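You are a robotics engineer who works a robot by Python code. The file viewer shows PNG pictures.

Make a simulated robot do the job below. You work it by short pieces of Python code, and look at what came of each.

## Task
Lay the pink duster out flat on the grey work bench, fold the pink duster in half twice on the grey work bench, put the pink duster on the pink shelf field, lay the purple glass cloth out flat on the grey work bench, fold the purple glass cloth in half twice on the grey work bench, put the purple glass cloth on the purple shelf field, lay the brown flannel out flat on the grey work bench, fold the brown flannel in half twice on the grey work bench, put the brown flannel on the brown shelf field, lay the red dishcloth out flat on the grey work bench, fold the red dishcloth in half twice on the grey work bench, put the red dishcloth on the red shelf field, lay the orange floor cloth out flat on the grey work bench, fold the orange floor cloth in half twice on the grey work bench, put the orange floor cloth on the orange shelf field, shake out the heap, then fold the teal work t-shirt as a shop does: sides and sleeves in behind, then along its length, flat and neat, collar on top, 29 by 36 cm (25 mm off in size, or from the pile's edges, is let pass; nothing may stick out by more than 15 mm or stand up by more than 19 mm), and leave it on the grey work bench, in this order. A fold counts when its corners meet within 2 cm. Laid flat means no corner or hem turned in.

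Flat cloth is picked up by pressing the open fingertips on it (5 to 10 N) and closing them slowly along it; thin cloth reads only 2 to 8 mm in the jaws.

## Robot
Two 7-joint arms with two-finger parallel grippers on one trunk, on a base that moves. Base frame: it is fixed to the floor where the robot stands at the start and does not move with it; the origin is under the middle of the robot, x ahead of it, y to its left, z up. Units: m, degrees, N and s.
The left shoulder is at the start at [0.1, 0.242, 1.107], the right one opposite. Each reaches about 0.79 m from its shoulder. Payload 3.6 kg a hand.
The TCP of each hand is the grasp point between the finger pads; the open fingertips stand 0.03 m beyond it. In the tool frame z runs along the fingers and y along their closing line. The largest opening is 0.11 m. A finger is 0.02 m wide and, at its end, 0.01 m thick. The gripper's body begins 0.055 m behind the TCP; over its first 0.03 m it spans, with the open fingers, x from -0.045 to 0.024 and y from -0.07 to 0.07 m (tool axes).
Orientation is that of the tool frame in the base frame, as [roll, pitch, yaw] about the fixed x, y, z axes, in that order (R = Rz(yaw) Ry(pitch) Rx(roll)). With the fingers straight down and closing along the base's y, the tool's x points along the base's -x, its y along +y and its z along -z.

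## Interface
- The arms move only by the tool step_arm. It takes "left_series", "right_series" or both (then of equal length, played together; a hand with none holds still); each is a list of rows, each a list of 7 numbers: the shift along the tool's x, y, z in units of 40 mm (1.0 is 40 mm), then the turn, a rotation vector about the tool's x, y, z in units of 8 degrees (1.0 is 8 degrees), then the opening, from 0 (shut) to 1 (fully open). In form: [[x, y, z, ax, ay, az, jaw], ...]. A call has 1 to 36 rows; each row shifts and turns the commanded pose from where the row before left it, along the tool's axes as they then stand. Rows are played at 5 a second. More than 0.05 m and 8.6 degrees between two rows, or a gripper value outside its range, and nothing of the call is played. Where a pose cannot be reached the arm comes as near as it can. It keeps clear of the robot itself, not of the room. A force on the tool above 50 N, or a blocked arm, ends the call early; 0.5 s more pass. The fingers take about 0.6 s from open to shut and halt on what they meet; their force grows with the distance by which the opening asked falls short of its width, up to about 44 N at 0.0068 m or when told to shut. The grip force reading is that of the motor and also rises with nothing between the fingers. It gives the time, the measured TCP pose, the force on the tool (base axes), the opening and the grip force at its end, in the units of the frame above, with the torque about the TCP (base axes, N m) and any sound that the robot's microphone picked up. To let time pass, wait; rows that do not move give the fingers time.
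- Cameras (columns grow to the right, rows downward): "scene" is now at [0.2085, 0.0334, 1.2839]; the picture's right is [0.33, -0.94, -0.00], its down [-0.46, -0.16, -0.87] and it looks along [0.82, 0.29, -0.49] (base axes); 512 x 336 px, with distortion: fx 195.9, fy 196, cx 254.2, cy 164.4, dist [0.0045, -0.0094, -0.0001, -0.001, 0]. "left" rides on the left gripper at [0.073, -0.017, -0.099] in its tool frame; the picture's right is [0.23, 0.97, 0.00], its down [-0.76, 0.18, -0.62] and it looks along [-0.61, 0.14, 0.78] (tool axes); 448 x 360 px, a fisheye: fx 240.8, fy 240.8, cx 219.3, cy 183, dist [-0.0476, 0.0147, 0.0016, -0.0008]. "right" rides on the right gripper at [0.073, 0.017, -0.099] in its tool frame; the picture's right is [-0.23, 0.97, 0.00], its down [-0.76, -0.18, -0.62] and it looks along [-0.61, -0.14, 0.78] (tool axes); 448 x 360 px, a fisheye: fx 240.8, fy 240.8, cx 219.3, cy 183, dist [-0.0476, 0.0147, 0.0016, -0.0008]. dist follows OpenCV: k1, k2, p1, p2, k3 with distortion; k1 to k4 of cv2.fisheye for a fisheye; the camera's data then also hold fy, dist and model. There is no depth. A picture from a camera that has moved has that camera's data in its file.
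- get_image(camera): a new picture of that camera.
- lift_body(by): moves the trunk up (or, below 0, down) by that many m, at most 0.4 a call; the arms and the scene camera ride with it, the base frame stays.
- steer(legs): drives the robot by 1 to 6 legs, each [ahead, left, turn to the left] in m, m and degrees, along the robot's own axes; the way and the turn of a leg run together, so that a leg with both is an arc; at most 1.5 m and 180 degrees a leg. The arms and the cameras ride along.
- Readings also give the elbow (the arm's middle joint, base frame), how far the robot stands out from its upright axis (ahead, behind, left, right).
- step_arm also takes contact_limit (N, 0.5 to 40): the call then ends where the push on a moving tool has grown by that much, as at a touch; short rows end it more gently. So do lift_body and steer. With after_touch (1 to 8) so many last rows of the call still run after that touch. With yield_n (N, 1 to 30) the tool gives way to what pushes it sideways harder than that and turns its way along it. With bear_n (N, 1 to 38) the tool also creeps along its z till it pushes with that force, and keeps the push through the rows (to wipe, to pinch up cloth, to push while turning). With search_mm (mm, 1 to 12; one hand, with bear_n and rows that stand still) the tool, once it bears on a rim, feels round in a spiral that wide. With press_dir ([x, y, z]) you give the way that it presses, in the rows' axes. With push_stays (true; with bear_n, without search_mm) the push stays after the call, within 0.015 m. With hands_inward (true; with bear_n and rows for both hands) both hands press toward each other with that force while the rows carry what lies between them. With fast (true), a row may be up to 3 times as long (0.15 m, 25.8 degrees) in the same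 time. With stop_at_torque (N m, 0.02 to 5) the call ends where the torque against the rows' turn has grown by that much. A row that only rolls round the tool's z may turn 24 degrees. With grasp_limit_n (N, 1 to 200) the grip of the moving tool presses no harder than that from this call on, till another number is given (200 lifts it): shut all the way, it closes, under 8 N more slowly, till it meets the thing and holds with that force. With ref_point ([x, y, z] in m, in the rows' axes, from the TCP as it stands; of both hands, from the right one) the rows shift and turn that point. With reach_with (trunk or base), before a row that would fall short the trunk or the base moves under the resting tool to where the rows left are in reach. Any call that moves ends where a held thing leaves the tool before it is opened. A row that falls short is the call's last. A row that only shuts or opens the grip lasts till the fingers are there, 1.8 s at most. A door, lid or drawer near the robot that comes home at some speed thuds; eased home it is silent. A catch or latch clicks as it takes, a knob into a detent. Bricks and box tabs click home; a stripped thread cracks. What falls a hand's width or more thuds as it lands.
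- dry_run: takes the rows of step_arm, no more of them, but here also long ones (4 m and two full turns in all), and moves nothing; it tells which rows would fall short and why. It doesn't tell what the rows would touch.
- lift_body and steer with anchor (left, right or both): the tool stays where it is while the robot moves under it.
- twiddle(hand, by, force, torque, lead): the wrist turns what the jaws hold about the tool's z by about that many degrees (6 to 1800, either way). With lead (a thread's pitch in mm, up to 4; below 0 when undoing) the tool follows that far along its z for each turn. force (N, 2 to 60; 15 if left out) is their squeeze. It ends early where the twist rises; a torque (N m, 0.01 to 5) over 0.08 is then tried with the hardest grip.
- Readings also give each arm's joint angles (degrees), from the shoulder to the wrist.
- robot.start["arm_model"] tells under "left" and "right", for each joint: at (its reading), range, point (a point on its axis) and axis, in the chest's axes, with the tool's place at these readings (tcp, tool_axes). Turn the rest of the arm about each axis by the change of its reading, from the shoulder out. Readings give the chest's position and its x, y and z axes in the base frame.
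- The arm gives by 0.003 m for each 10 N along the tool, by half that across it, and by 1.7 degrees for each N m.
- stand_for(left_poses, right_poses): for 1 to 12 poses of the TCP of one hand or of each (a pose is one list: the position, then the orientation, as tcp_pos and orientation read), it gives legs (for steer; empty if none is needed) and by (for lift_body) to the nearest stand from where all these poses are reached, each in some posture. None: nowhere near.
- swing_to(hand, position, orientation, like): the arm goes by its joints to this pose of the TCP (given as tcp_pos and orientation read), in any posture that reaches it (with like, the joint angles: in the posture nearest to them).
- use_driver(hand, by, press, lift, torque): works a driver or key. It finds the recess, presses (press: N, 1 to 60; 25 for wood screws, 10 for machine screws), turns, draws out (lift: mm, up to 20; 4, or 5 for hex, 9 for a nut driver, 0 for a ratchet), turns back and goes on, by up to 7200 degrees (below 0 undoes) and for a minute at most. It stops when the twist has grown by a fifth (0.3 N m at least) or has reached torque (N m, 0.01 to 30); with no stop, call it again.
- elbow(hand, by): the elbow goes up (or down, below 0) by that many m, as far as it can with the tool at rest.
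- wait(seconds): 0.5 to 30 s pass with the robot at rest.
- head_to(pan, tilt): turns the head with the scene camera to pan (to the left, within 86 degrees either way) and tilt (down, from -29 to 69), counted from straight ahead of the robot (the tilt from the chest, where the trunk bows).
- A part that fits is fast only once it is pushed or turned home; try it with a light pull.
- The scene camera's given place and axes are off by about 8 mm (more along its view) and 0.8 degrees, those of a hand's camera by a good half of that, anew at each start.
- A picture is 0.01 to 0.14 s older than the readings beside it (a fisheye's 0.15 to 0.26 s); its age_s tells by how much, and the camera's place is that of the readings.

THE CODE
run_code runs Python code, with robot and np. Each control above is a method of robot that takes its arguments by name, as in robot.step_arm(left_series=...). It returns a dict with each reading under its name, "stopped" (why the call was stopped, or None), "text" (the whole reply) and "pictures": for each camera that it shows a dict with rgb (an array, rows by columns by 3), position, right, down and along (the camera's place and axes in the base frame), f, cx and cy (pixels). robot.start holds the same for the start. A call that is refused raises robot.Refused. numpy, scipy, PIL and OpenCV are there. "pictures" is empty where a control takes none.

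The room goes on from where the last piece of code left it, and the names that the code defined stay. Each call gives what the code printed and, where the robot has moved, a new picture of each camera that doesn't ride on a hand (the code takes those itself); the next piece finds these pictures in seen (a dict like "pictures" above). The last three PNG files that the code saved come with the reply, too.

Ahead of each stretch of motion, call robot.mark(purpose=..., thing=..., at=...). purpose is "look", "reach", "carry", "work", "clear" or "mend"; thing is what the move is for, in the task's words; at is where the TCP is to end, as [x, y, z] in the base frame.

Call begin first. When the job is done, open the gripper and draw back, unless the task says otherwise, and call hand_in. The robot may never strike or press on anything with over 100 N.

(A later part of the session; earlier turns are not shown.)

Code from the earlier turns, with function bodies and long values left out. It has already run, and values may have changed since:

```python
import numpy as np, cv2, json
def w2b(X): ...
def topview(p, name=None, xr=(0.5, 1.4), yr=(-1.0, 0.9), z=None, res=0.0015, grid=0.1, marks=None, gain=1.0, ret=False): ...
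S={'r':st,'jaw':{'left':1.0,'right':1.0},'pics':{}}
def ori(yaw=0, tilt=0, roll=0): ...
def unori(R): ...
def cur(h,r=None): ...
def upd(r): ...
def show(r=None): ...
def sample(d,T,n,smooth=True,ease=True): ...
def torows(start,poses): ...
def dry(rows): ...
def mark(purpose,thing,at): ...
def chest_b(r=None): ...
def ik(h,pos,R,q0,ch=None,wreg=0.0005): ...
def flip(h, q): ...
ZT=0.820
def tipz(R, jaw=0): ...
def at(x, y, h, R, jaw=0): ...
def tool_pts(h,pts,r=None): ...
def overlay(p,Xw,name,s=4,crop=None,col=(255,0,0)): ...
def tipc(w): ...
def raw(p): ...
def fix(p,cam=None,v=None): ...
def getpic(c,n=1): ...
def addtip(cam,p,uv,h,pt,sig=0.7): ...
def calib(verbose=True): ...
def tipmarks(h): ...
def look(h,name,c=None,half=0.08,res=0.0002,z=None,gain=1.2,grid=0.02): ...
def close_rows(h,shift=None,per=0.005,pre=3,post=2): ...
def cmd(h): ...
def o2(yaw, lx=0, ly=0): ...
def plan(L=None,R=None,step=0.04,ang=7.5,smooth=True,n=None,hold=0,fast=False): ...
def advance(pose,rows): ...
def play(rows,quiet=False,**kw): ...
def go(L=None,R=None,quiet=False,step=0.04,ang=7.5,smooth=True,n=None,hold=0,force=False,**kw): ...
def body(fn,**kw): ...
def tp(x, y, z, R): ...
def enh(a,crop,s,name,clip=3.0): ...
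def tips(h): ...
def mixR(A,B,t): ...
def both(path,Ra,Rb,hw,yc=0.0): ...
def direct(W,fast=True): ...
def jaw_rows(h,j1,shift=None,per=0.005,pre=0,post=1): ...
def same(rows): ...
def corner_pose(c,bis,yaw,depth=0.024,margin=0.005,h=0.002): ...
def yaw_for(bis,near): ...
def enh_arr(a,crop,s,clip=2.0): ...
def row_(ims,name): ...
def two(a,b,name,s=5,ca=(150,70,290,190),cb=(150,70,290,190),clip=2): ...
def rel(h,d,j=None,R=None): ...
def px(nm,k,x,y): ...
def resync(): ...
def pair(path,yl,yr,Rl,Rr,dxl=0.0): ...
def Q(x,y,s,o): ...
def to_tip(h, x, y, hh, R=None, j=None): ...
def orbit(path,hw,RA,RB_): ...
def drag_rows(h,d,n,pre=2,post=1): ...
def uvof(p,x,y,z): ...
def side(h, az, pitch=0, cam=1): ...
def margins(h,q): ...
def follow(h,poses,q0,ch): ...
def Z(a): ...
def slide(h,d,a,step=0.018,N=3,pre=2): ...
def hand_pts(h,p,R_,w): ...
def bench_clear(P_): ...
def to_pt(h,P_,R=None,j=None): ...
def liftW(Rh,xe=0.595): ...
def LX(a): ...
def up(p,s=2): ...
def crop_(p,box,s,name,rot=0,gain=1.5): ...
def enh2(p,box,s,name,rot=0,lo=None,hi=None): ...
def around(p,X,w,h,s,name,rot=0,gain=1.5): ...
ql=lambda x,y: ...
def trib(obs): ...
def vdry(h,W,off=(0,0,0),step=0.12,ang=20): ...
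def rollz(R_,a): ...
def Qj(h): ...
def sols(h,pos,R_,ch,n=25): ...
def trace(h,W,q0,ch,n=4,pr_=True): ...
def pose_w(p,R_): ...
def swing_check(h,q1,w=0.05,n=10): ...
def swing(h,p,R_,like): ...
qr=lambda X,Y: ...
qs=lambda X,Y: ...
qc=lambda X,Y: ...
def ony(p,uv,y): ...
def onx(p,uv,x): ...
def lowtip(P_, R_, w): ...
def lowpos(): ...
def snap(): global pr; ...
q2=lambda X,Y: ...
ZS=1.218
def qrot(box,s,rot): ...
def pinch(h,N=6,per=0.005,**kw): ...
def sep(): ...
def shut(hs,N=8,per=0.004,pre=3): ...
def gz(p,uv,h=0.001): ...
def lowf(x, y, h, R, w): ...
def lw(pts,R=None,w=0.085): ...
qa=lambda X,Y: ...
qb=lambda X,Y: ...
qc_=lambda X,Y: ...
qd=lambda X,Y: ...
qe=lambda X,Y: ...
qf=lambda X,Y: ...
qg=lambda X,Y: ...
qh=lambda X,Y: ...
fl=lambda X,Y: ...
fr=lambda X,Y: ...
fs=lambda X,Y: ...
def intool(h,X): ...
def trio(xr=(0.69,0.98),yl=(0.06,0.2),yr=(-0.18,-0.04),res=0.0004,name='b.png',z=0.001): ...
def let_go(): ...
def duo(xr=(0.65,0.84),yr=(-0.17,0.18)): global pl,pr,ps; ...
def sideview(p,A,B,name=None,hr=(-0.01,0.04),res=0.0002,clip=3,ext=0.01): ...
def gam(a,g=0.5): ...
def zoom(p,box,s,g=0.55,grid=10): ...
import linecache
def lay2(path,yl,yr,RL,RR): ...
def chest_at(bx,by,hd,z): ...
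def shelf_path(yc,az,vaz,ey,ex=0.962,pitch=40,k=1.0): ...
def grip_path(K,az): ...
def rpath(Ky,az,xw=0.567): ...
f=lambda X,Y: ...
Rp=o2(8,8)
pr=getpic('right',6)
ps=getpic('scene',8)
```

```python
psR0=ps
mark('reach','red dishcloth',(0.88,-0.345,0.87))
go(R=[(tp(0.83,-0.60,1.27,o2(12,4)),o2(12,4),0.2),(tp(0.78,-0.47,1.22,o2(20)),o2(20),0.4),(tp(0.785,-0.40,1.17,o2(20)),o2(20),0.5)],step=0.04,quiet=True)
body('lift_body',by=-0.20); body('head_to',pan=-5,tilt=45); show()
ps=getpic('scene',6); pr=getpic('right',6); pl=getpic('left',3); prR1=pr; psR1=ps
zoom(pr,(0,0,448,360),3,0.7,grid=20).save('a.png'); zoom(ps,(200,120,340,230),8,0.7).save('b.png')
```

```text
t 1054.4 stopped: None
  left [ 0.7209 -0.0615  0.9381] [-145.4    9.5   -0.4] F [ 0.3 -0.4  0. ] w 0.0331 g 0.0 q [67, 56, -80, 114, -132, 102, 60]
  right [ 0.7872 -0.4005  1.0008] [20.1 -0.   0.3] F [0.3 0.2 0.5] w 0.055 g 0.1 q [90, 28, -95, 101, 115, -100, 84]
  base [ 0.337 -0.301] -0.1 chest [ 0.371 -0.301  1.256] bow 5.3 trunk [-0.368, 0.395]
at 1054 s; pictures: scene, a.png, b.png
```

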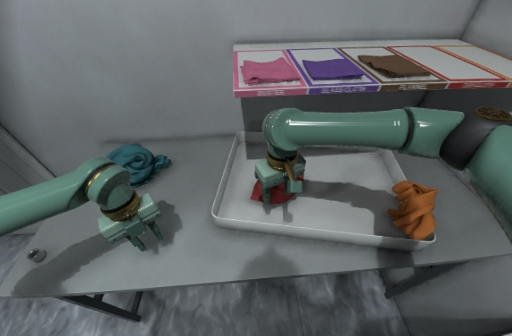

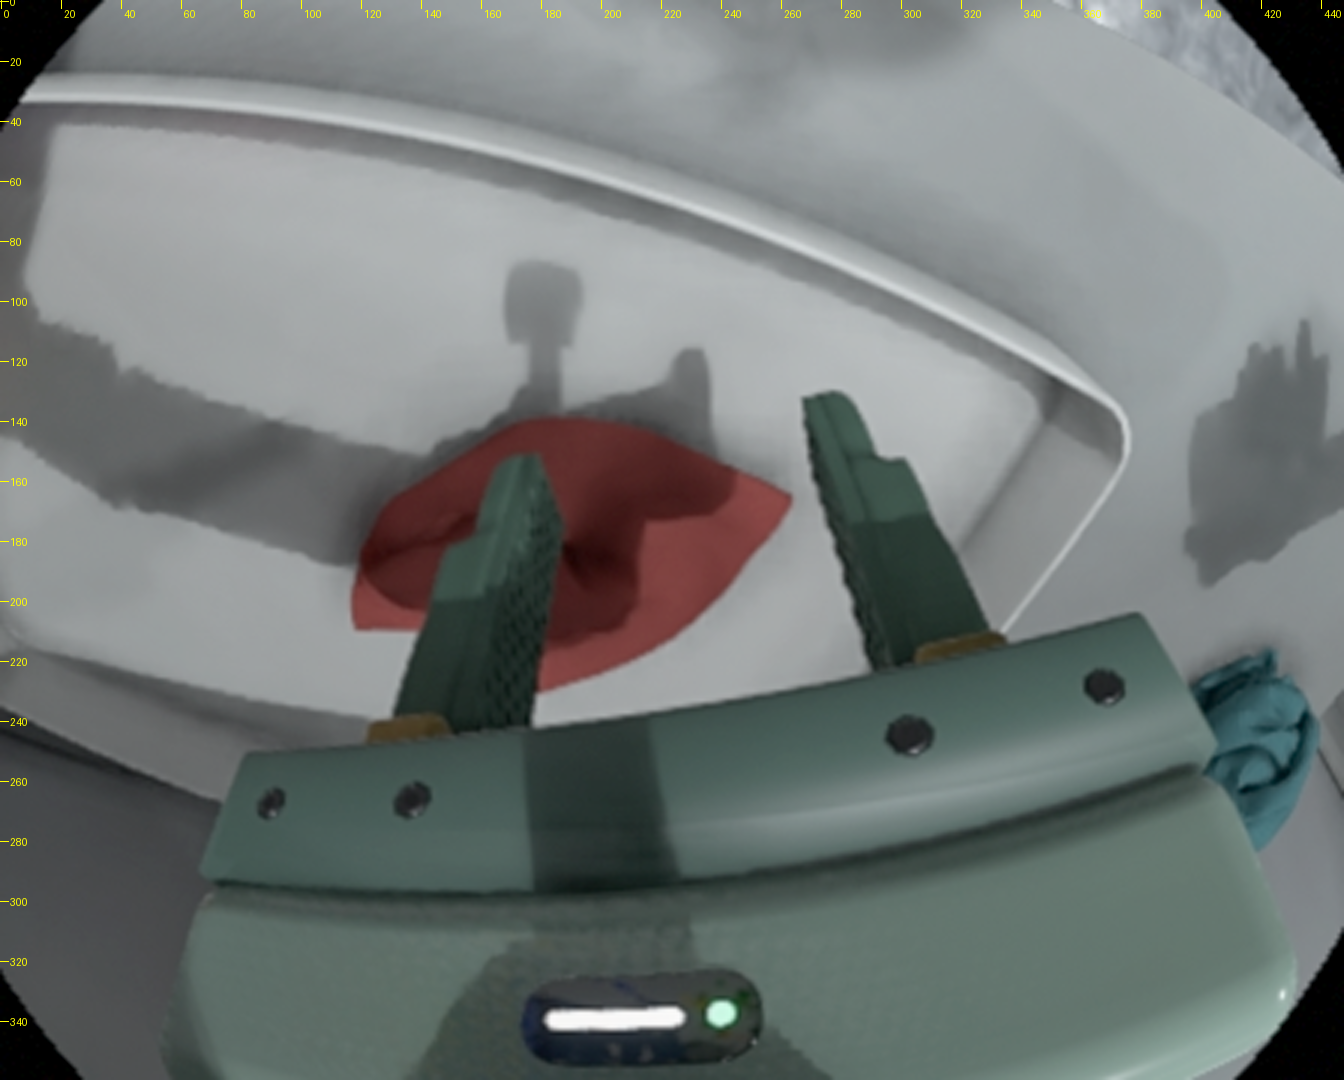

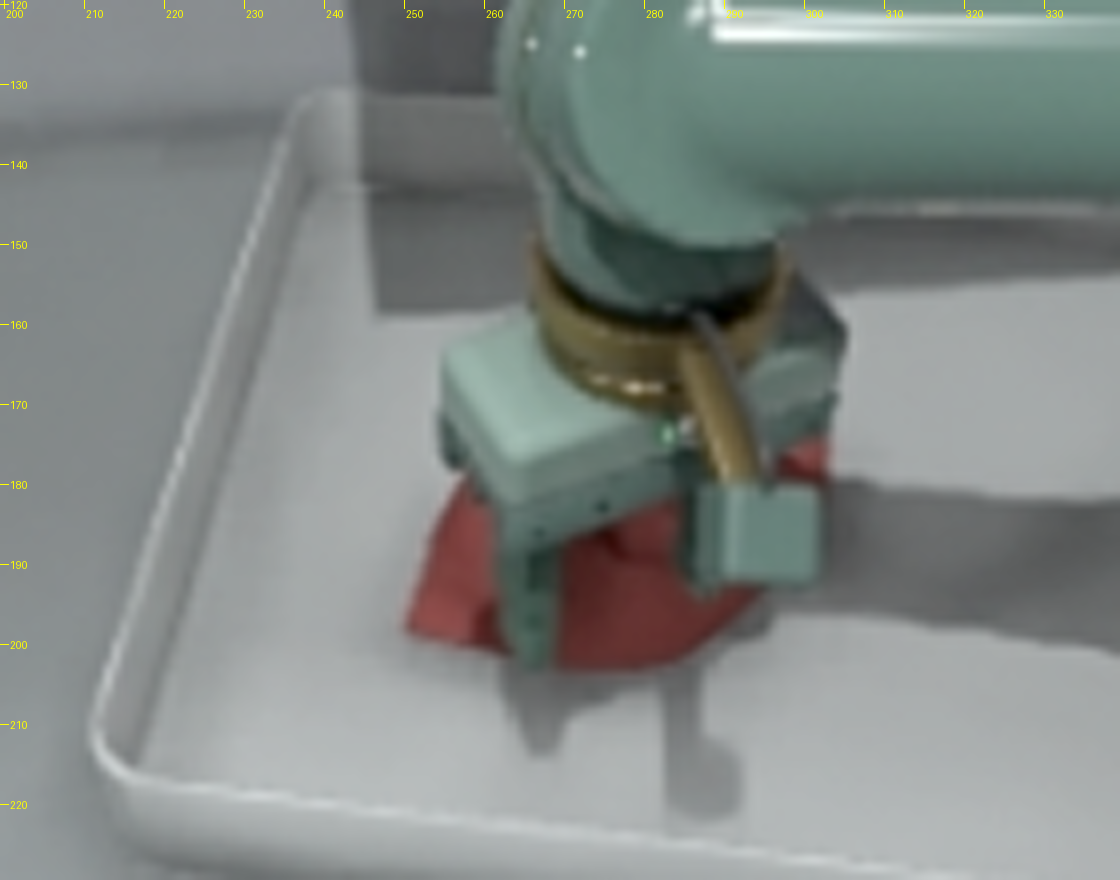

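```python
print(trib([(prR1,(263.5,165)),(psR1,(250,198.3)),(psR0,(182,281))]))
print(trib([(prR1,(263.5,165)),(psR0,(182,281))]))
print(trib([(prR1,(117.5,209.5)),(psR0,(220,233.5))]))
uv=uvof(pl,0.88,-0.34,0.83); print(uv)
zoom(pl,(0,0,448,360),3,0.7,grid=20).save('a.png')
topview(prR1,'b.png',xr=(0.82,1.08),yr=(-0.60,-0.28),res=0.0003,grid=0.02,gain=1.7,z=ZT+0.012)
topview(psR0,'c.png',xr=(0.82,1.08),yr=(-0.60,-0.28),res=0.0003,grid=0.02,gain=1.7,z=ZT+0.012)
```

```text
(array([ 0.8766, -0.3322,  0.8395]), array([1.4, 0.3, 0.7]))
(array([ 0.8736, -0.3335,  0.8442]), array([1.4, 0.5]))
(array([ 0.9833, -0.545 ,  0.8405]), array([1.1, 0.4]))
[426.21542646 177.74969507]
at 1054 s; pictures: a.png, b.png, c.png
```

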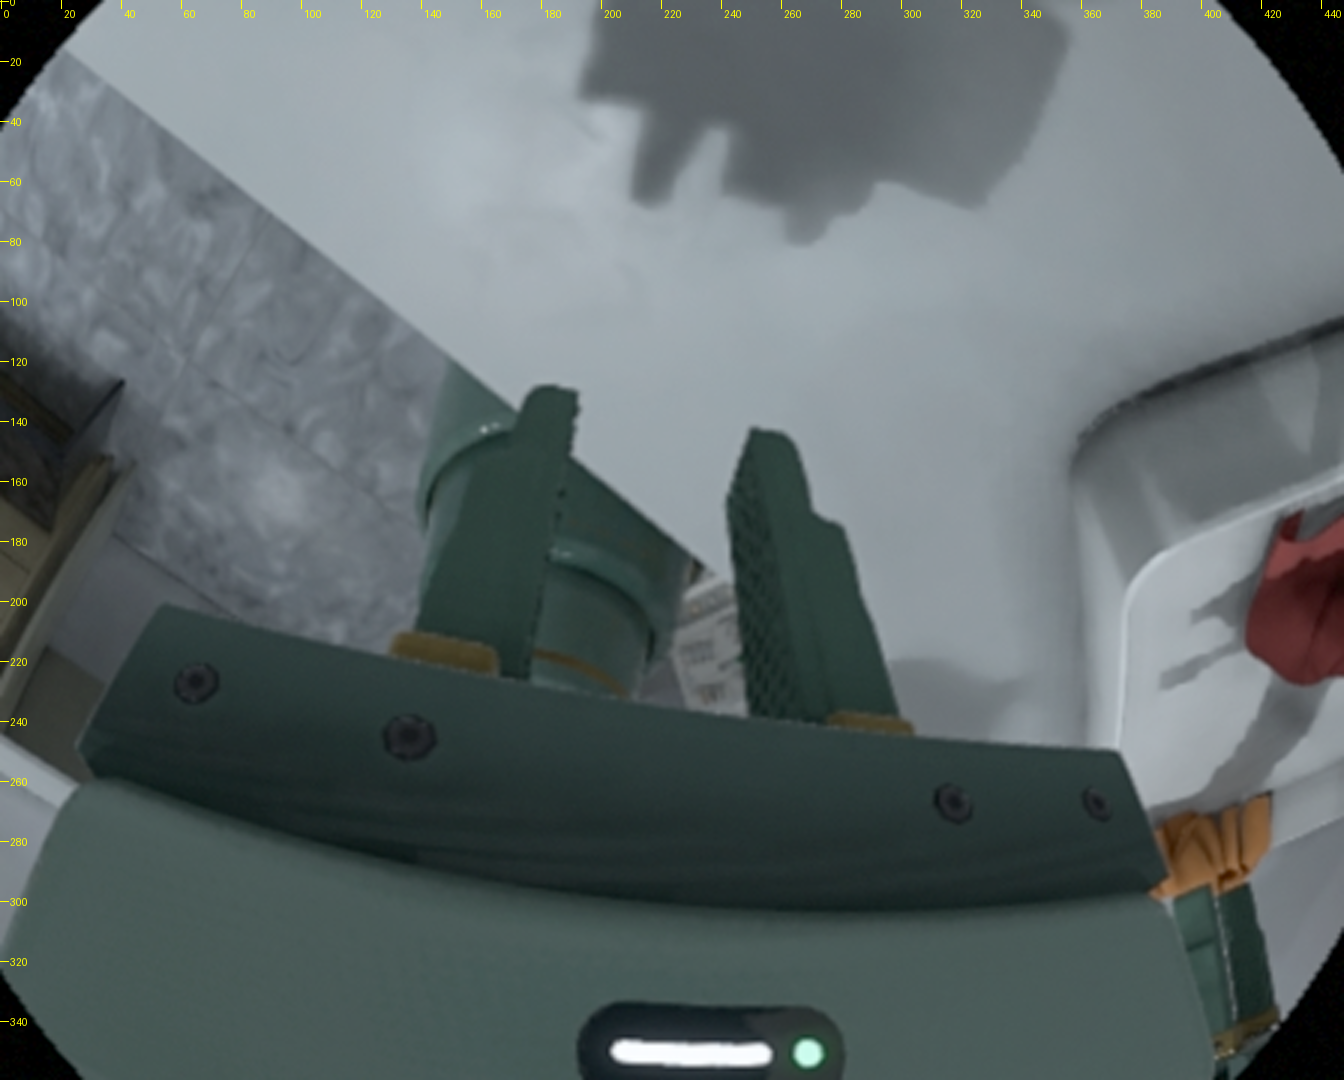

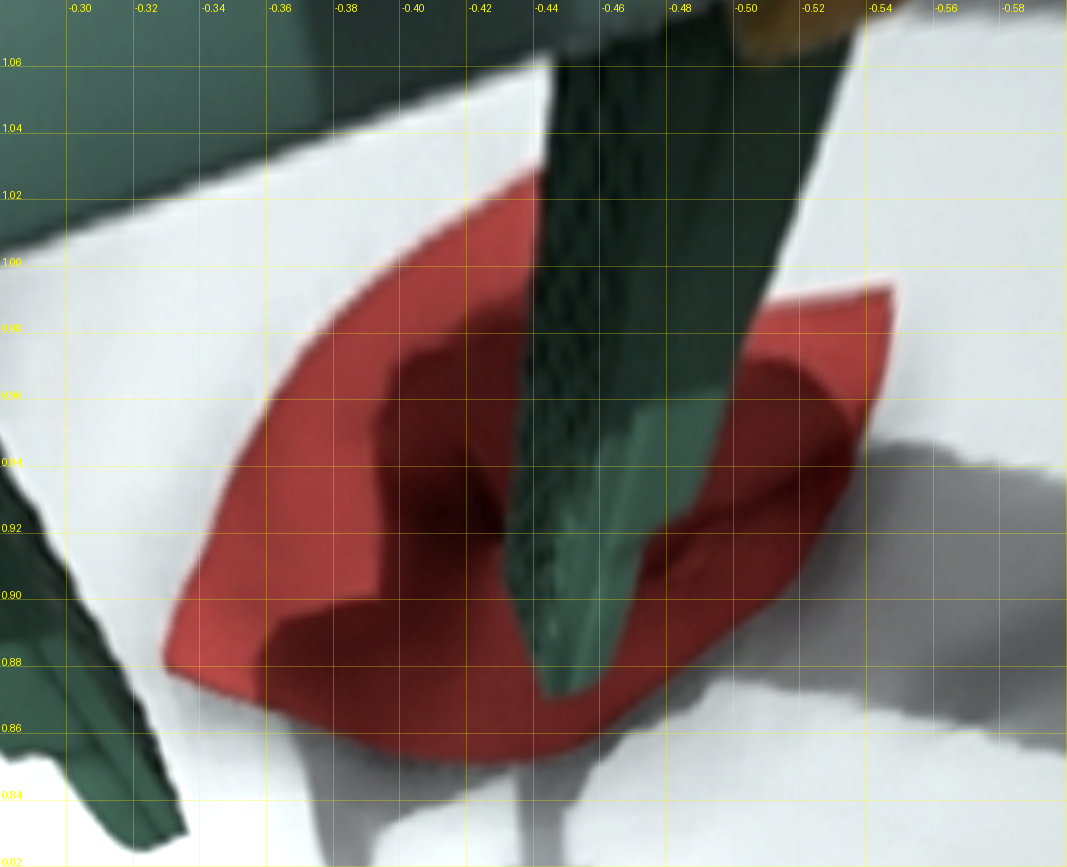

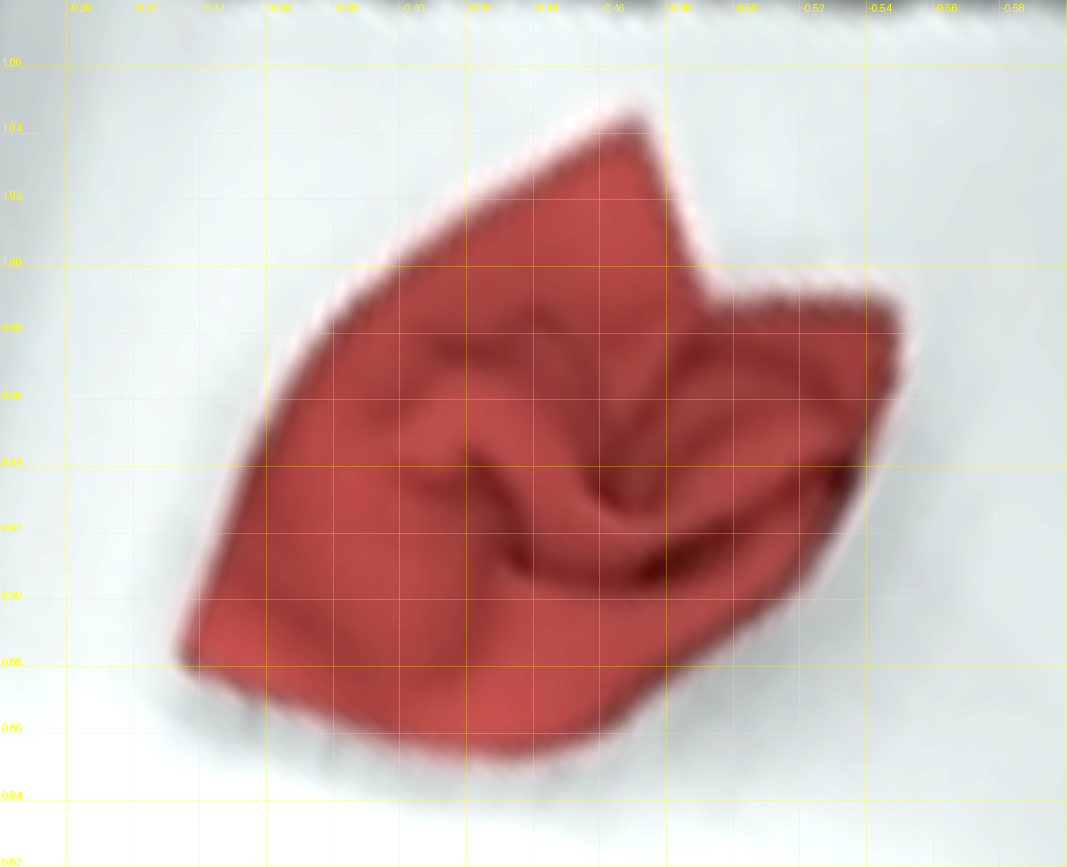

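```python
pl=getpic('left',10); pr=getpic('right',10)
zoom(pl,(400,155,448,240),12,0.6).save('a.png'); zoom(pr,(205,135,275,215),12,0.65).save('b.png')
print(uvof(pl,0.8766,-0.3322,0.8395), w2b(pl['position']))
```

```text
[427.12531692 180.63390124] [ 7.81062211e-01 -6.61983297e-05  1.02119646e+00]
at 1054 s; pictures: a.png, b.png
```

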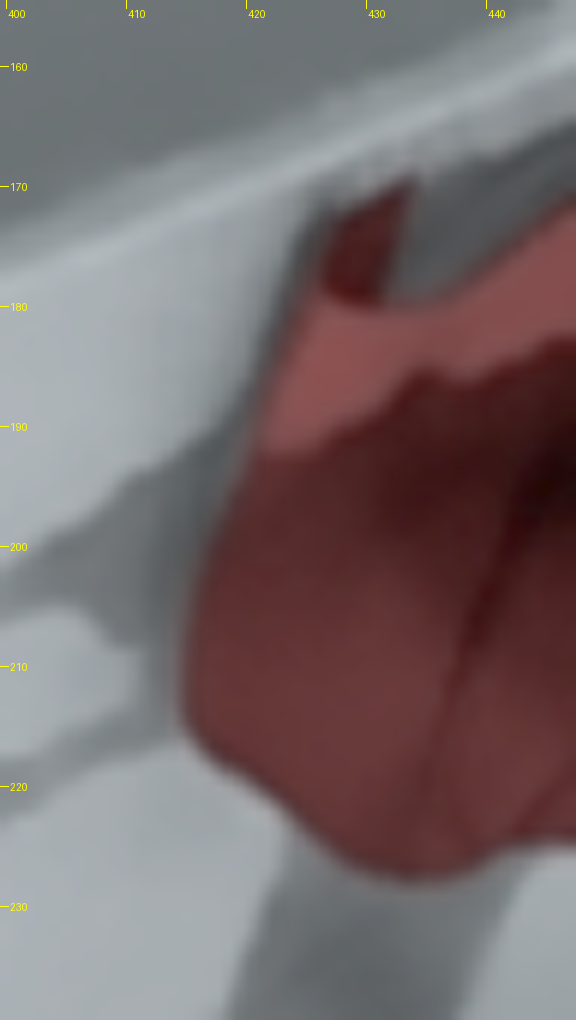

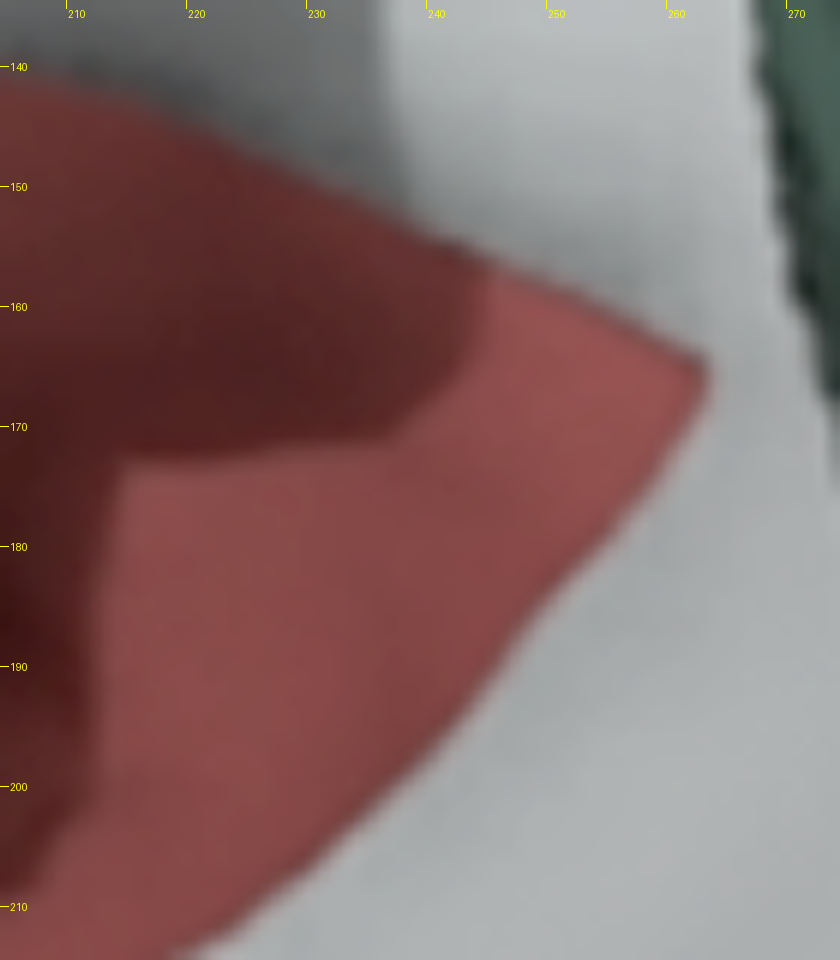

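```python
print(gz(pl,[(434,169)],0.004))
Ra=o2(60,26,12)
mark('reach','red dishcloth',(0.975,-0.55,0.86))
W=[(tp(0.83,-0.52,0.96,o2(40,15,6)),o2(40,15,6),0.5),(tp(0.94,-0.585,0.905,Ra),Ra,0.5)]
for p,R_,j in W: print((p-0.19*R_[:,2]).round(3))
go(R=W,step=0.04,hold=1)
pr=getpic('right',8); prR2=pr; ps=getpic('scene',6); psR2=ps
zoom(pr,(100,20,400,260),4,0.55,grid=20).save('a.png')
```

```text
[[ 0.90008219 -0.33952197  0.824     ]]
[ 0.773 -0.543  1.171]
[ 0.844 -0.629  1.098]
t 1056.6 stopped: None
  left [ 0.721  -0.0616  0.938 ] [-145.4    9.5   -0.4] F [-0.2  0.6  0.3] w 0.0331 g 0.1 q [67, 56, -80, 114, -132, 102, 60]
  right [ 0.9254 -0.5914  0.9302] [ 63.3  22.9 -17.6] F [ 0.3 -0.3  0.5] w 0.055 g 0.1 q [70, 50, -81, 84, 84, -59, -7]
  base [ 0.337 -0.3  ] -0.1 chest [ 0.371 -0.301  1.256] bow 5.3 trunk [-0.368, 0.395]
at 1057 s; pictures: scene, a.png
```

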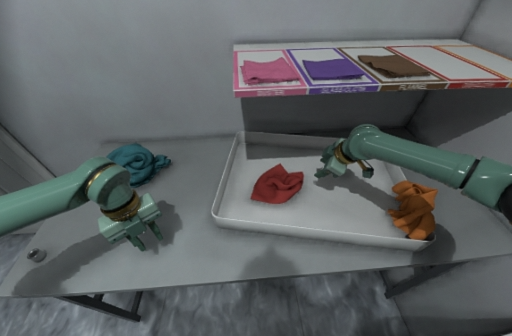

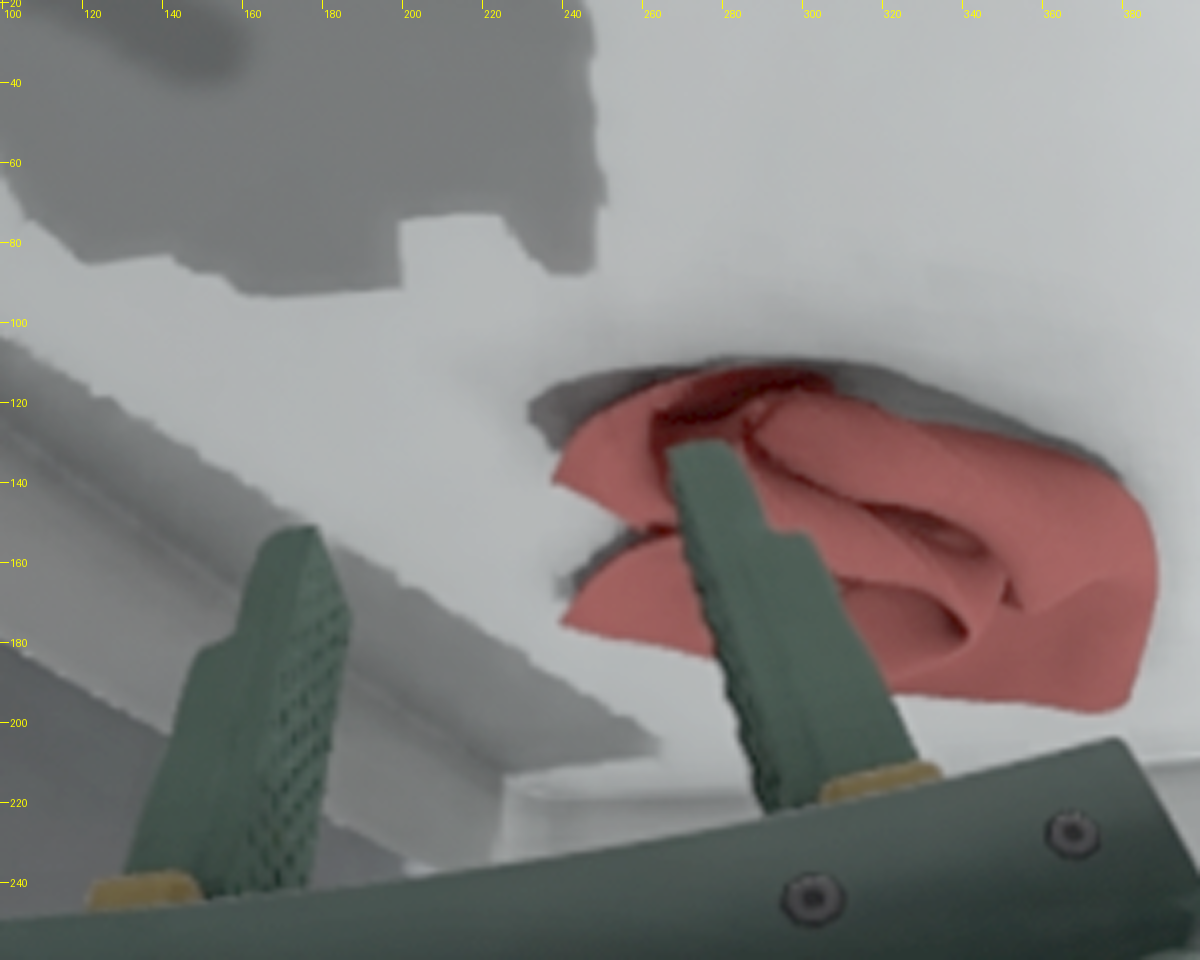

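```python
print('A',trib([(prR2,(237.5,140)),(prR1,(117.5,209.5))]),trib([(prR2,(237.5,140)),(prR1,(117.5,209.5)),(psR0,(220,233.5))]))
print('B',trib([(prR2,(239.5,175)),(psR0,(200,233))]))
zoom(prR2,(225,100,325,195),11,0.6).save('a.png')
ps=getpic('scene',10); zoom(ps,(245,155,315,210),16,0.7).save('b.png'); psR2=ps
topview(prR2,'c.png',xr=(0.88,1.08),yr=(-0.60,-0.40),res=0.00025,grid=0.02,gain=1.5,z=ZT+0.015)
```

```text
A (array([ 0.9784, -0.5406,  0.847 ]), array([0.4, 0.3])) (array([ 0.977 , -0.5422,  0.8482]), array([0.7, 1.3, 0.5]))
B (array([ 1.0397, -0.4718,  0.8378]), array([0.4, 0.1]))
at 1057 s; pictures: a.png, b.png, c.png
```

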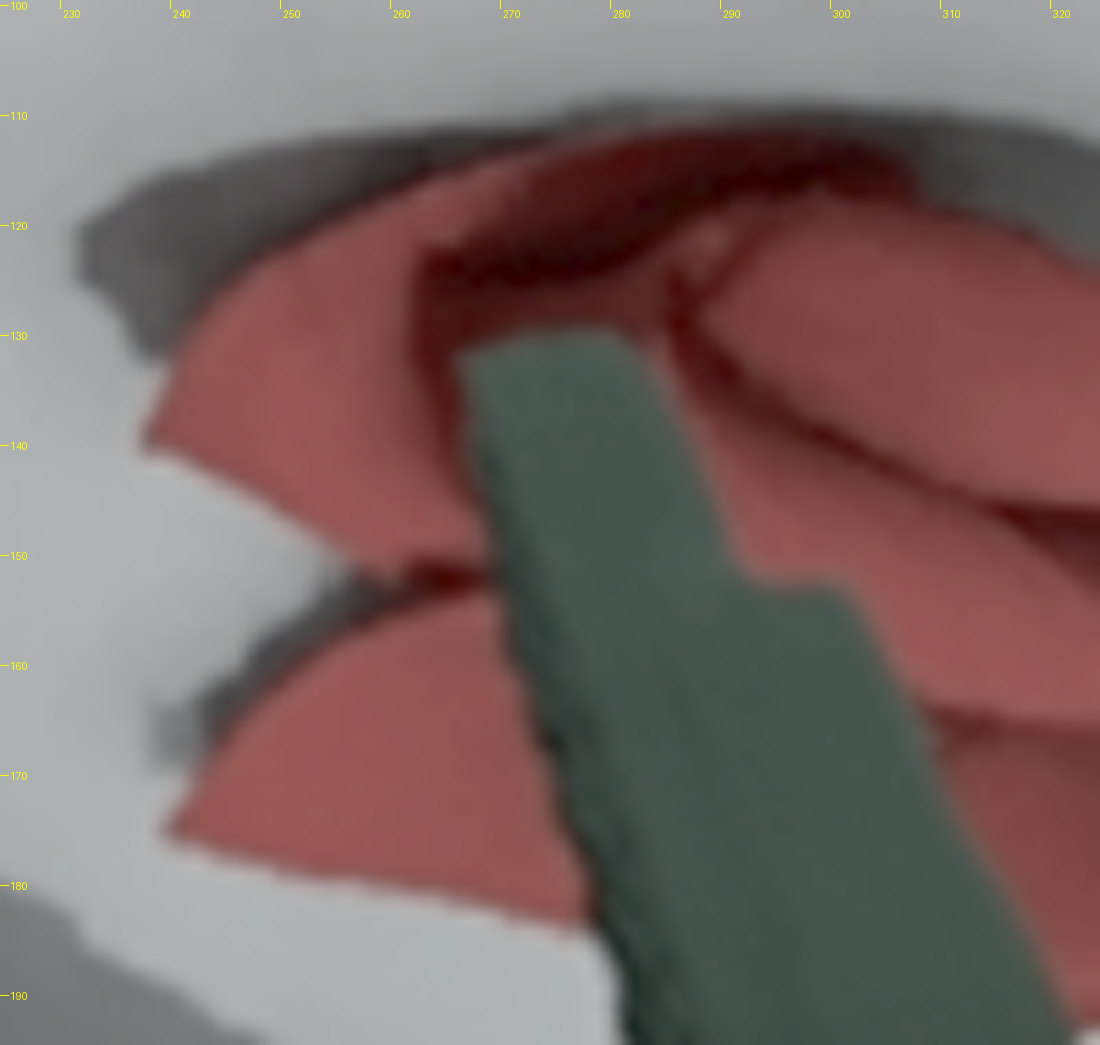

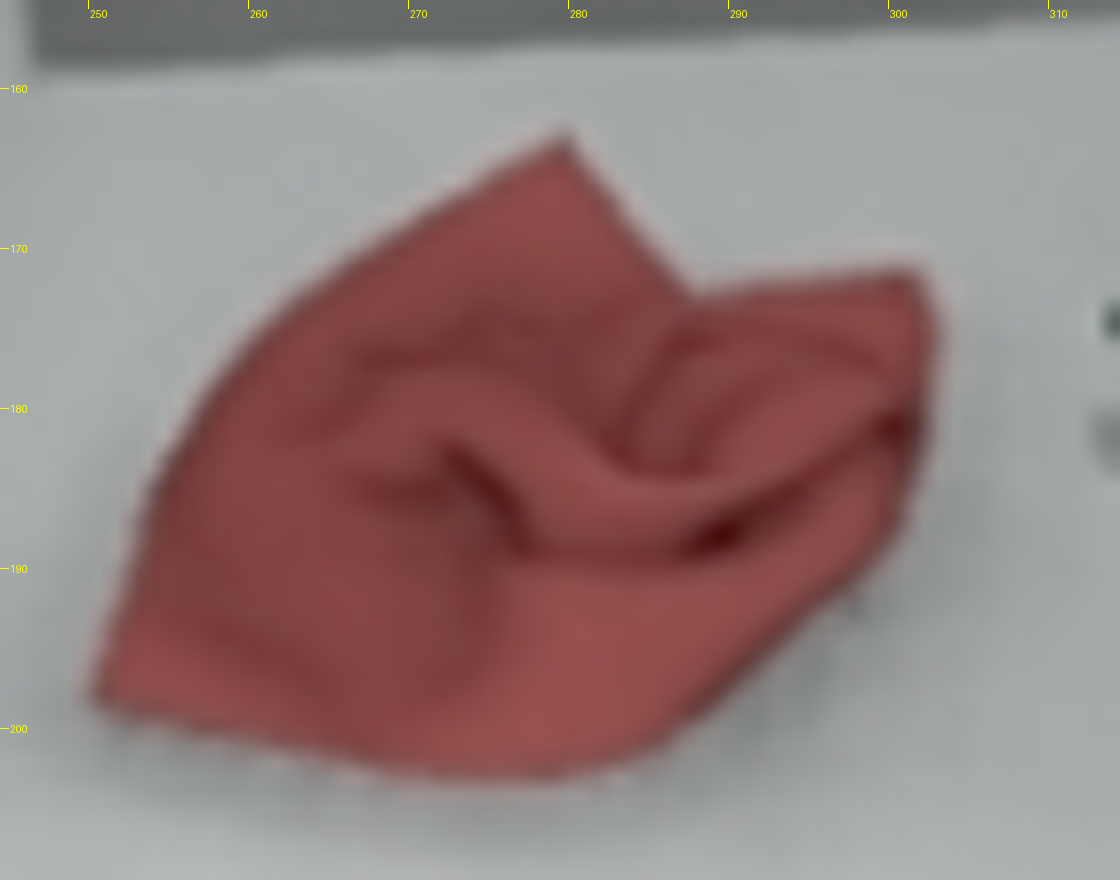

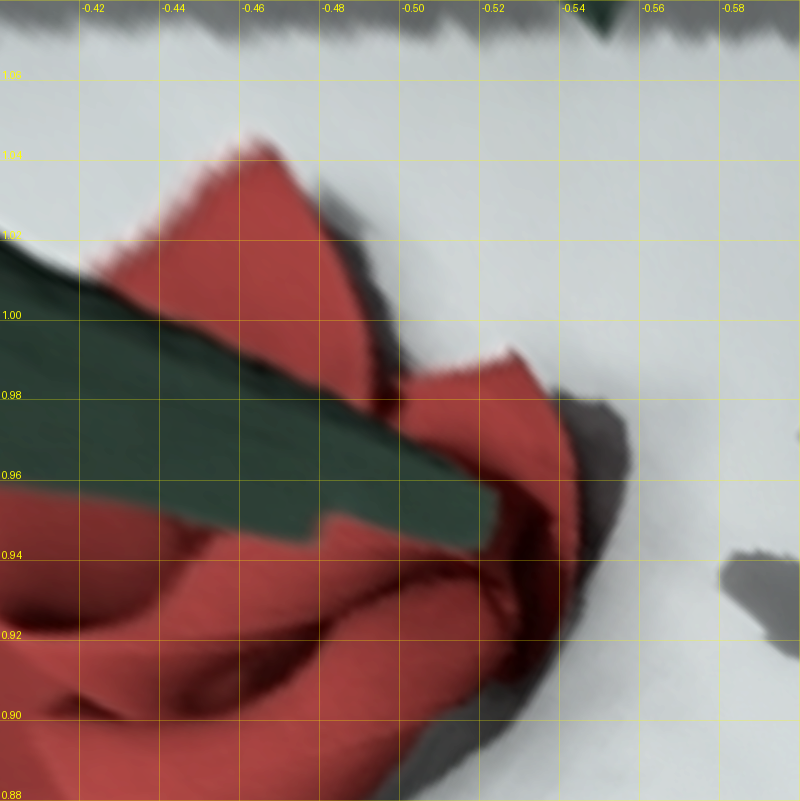

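```python
Rr=ori(38,17); j=0.038/0.11; d=np.array([np.cos(np.radians(128)),np.sin(np.radians(128))])
inner=np.array([0.962,-0.5265]); m=inner-0.019*d
mark('reach','red dishcloth',at(*m,0.008,Rr,j))
r=go(R=[to_tip('right',*(m+[-0.008,-0.008]),0.05,Rr,j),to_tip('right',*m,0.034,Rr,j)],step=0.025,hold=1)
pr=getpic('right',6); prR3=pr
zoom(pr,(150,70,330,220),6,0.55).save('a.png'); print(uvof(pr,0.978,-0.541,0.847),intool('right',(0.978,-0.541,0.847)))
```

```text
t 1058.4 stopped: None
  left [ 0.7209 -0.0616  0.938 ] [-145.4    9.5   -0.4] F [-0.2  0.3 -0.2] w 0.0331 g 0.0 q [67, 56, -80, 114, -132, 102, 60]
  right [ 0.9678 -0.5465  0.8865] [37.6 17.   0.3] F [ 0.7 -0.2 -0.4] w 0.0386 g 0.1 q [73, 28, -82, 51, 100, -69, 3]
  base [ 0.337 -0.3  ] -0.1 chest [ 0.372 -0.301  1.256] bow 5.3 trunk [-0.368, 0.395]
[217.41089733 146.81518771] [ 0.0006 -0.0021  0.0111]
at 1058 s; pictures: scene, a.png
```

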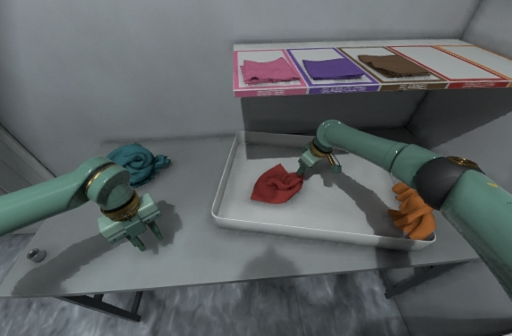

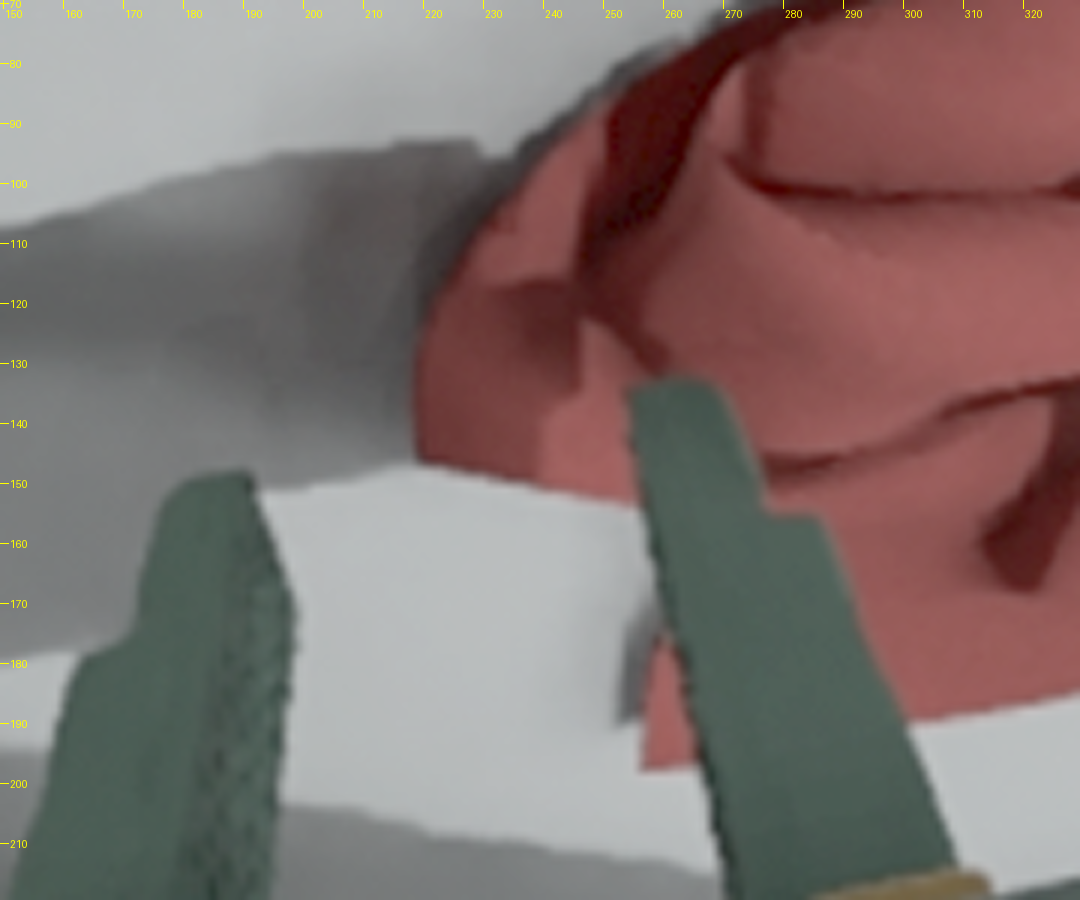

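```python
r=go(R=[to_tip('right',*(m+[0.001,0.001]),0.007,Rr,j)],step=0.009,contact_limit=3)
pr=getpic('right',3); a=zoom(pr,(150,70,330,220),4,0.55)
S['cmd'].pop('right',None)
play({'right':close_rows('right',shift=(d[0]*0.014,d[1]*0.014,0.0005),per=0.0065,pre=0,post=2)})
pr=getpic('right',3); row_([a,zoom(pr,(150,70,330,220),4,0.55)],'a.png')
```

```text
t 1060.0 stopped: None
  left [ 0.7209 -0.0615  0.938 ] [-145.4    9.5   -0.4] F [ 0.  -0.4 -0.8] w 0.0331 g 0.1 q [67, 56, -80, 114, -132, 102, 60]
  right [ 0.9678 -0.5468  0.8594] [37.6 17.   0.3] F [0.5 0.3 0.2] w 0.0386 g 0.1 q [70, 25, -81, 45, 100, -66, -2]
  base [ 0.337 -0.301] -0.1 chest [ 0.372 -0.301  1.256] bow 5.3 trunk [-0.368, 0.395]
t 1061.6 stopped: None
  left [ 0.7209 -0.0615  0.9379] [-145.4    9.5   -0.4] F [ 0.3 -0.1  0. ] w 0.0331 g 0.1 q [67, 56, -80, 114, -132, 102, 60]
  right [ 0.9586 -0.5364  0.859 ] [37.9 17.1 -0.4] F [0.2 0.4 0.7] w 0.0016 g 44.4 q [70, 27, -83, 51, 97, -66, 4]
  base [ 0.337 -0.301] -0.1 chest [ 0.372 -0.301  1.256] bow 5.3 trunk [-0.368, 0.395]
at 1062 s; pictures: scene, a.png
```

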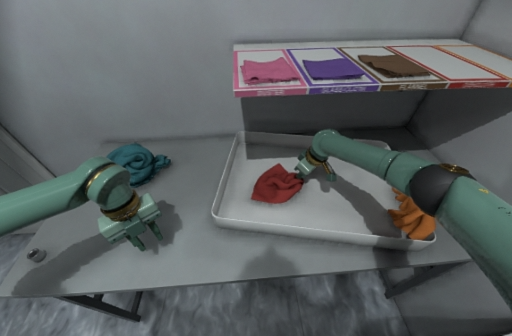

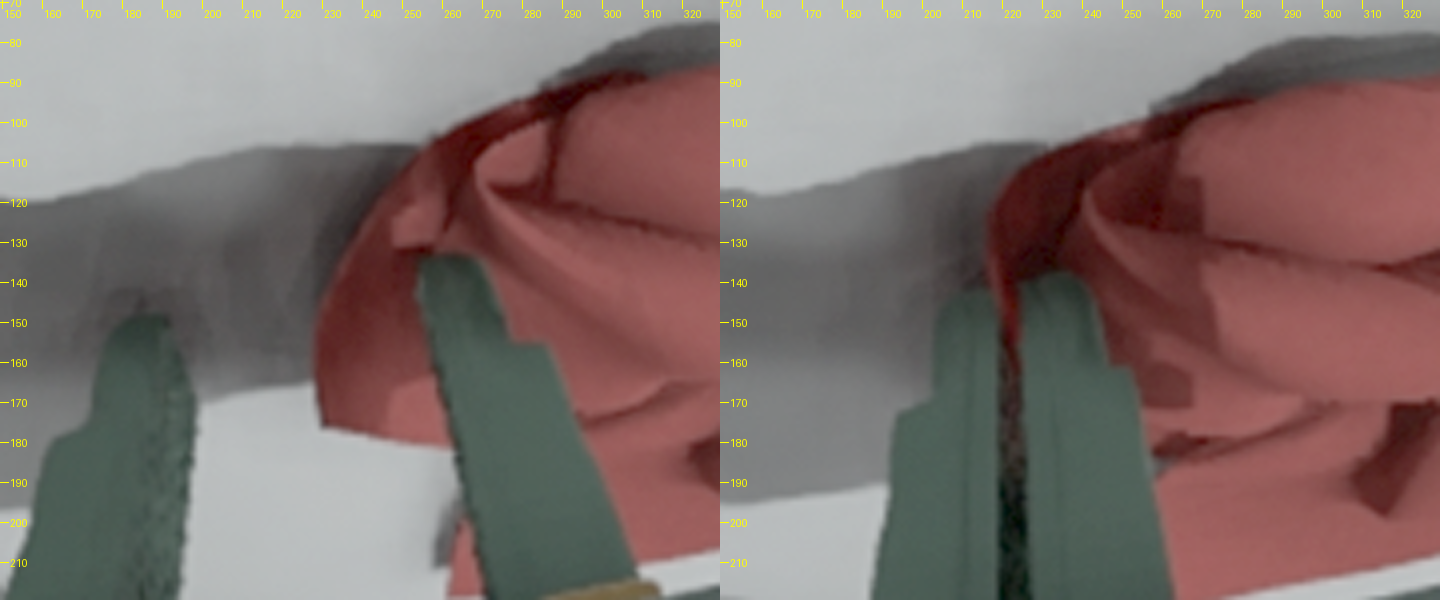

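```python
mark('carry','red dishcloth',(0.78,-0.55,1.30))
RL=ori(262,40)
r=go(R=[(tp(0.92,-0.535,0.87,ori(42,17)),ori(42,17),0),(tp(0.855,-0.55,0.925,ori(60,10)),ori(60,10),0),(tp(0.815,-0.57,1.02,o2(100,5)),o2(100,5),0),(tp(0.805,-0.58,1.16,o2(140,6)),o2(140,6),0)],
     L=[(np.array([0.72,-0.09,0.97]),ori(225,15),0.3),(np.array([0.725,-0.13,0.98]),ori(238,25),0.3),(np.array([0.73,-0.17,0.98]),ori(250,33),0.35),(np.array([0.73,-0.20,0.98]),RL,0.4)],step=0.035,quiet=True)
body('lift_body',by=0.125); body('wait',seconds=1.0); show()
ps=getpic('scene',4); pl=getpic('left',3); pr=getpic('right',3)
zoom(ps,(230,40,430,270),4,0.7,grid=20).save('a.png'); zoom(pl,(60,0,448,300),3,0.7,grid=20).save('b.png'); zoom(pr,(100,20,350,240),3,0.7,grid=20).save('c.png')
```

```text
t 1069.0 stopped: None
  left [ 0.7285 -0.2006  1.1066] [-97.9  39.9   0.1] F [ 0.8  0.1 -0.9] w 0.0442 g 0.1 q [47, 43, -56, 109, -115, 84, 109]
  right [ 0.8    -0.5786  1.3131] [140.1  -5.   -4. ] F [-0.4 -0.3 -0.5] w 0.0016 g 43.5 q [104, 52, -84, 100, 139, -125, -48]
  base [ 0.337 -0.301] -0.1 chest [ 0.35  -0.302  1.378] bow 1.8 trunk [-0.493, 0.27]
at 1071 s; pictures: scene, a.png, b.png, c.png
```

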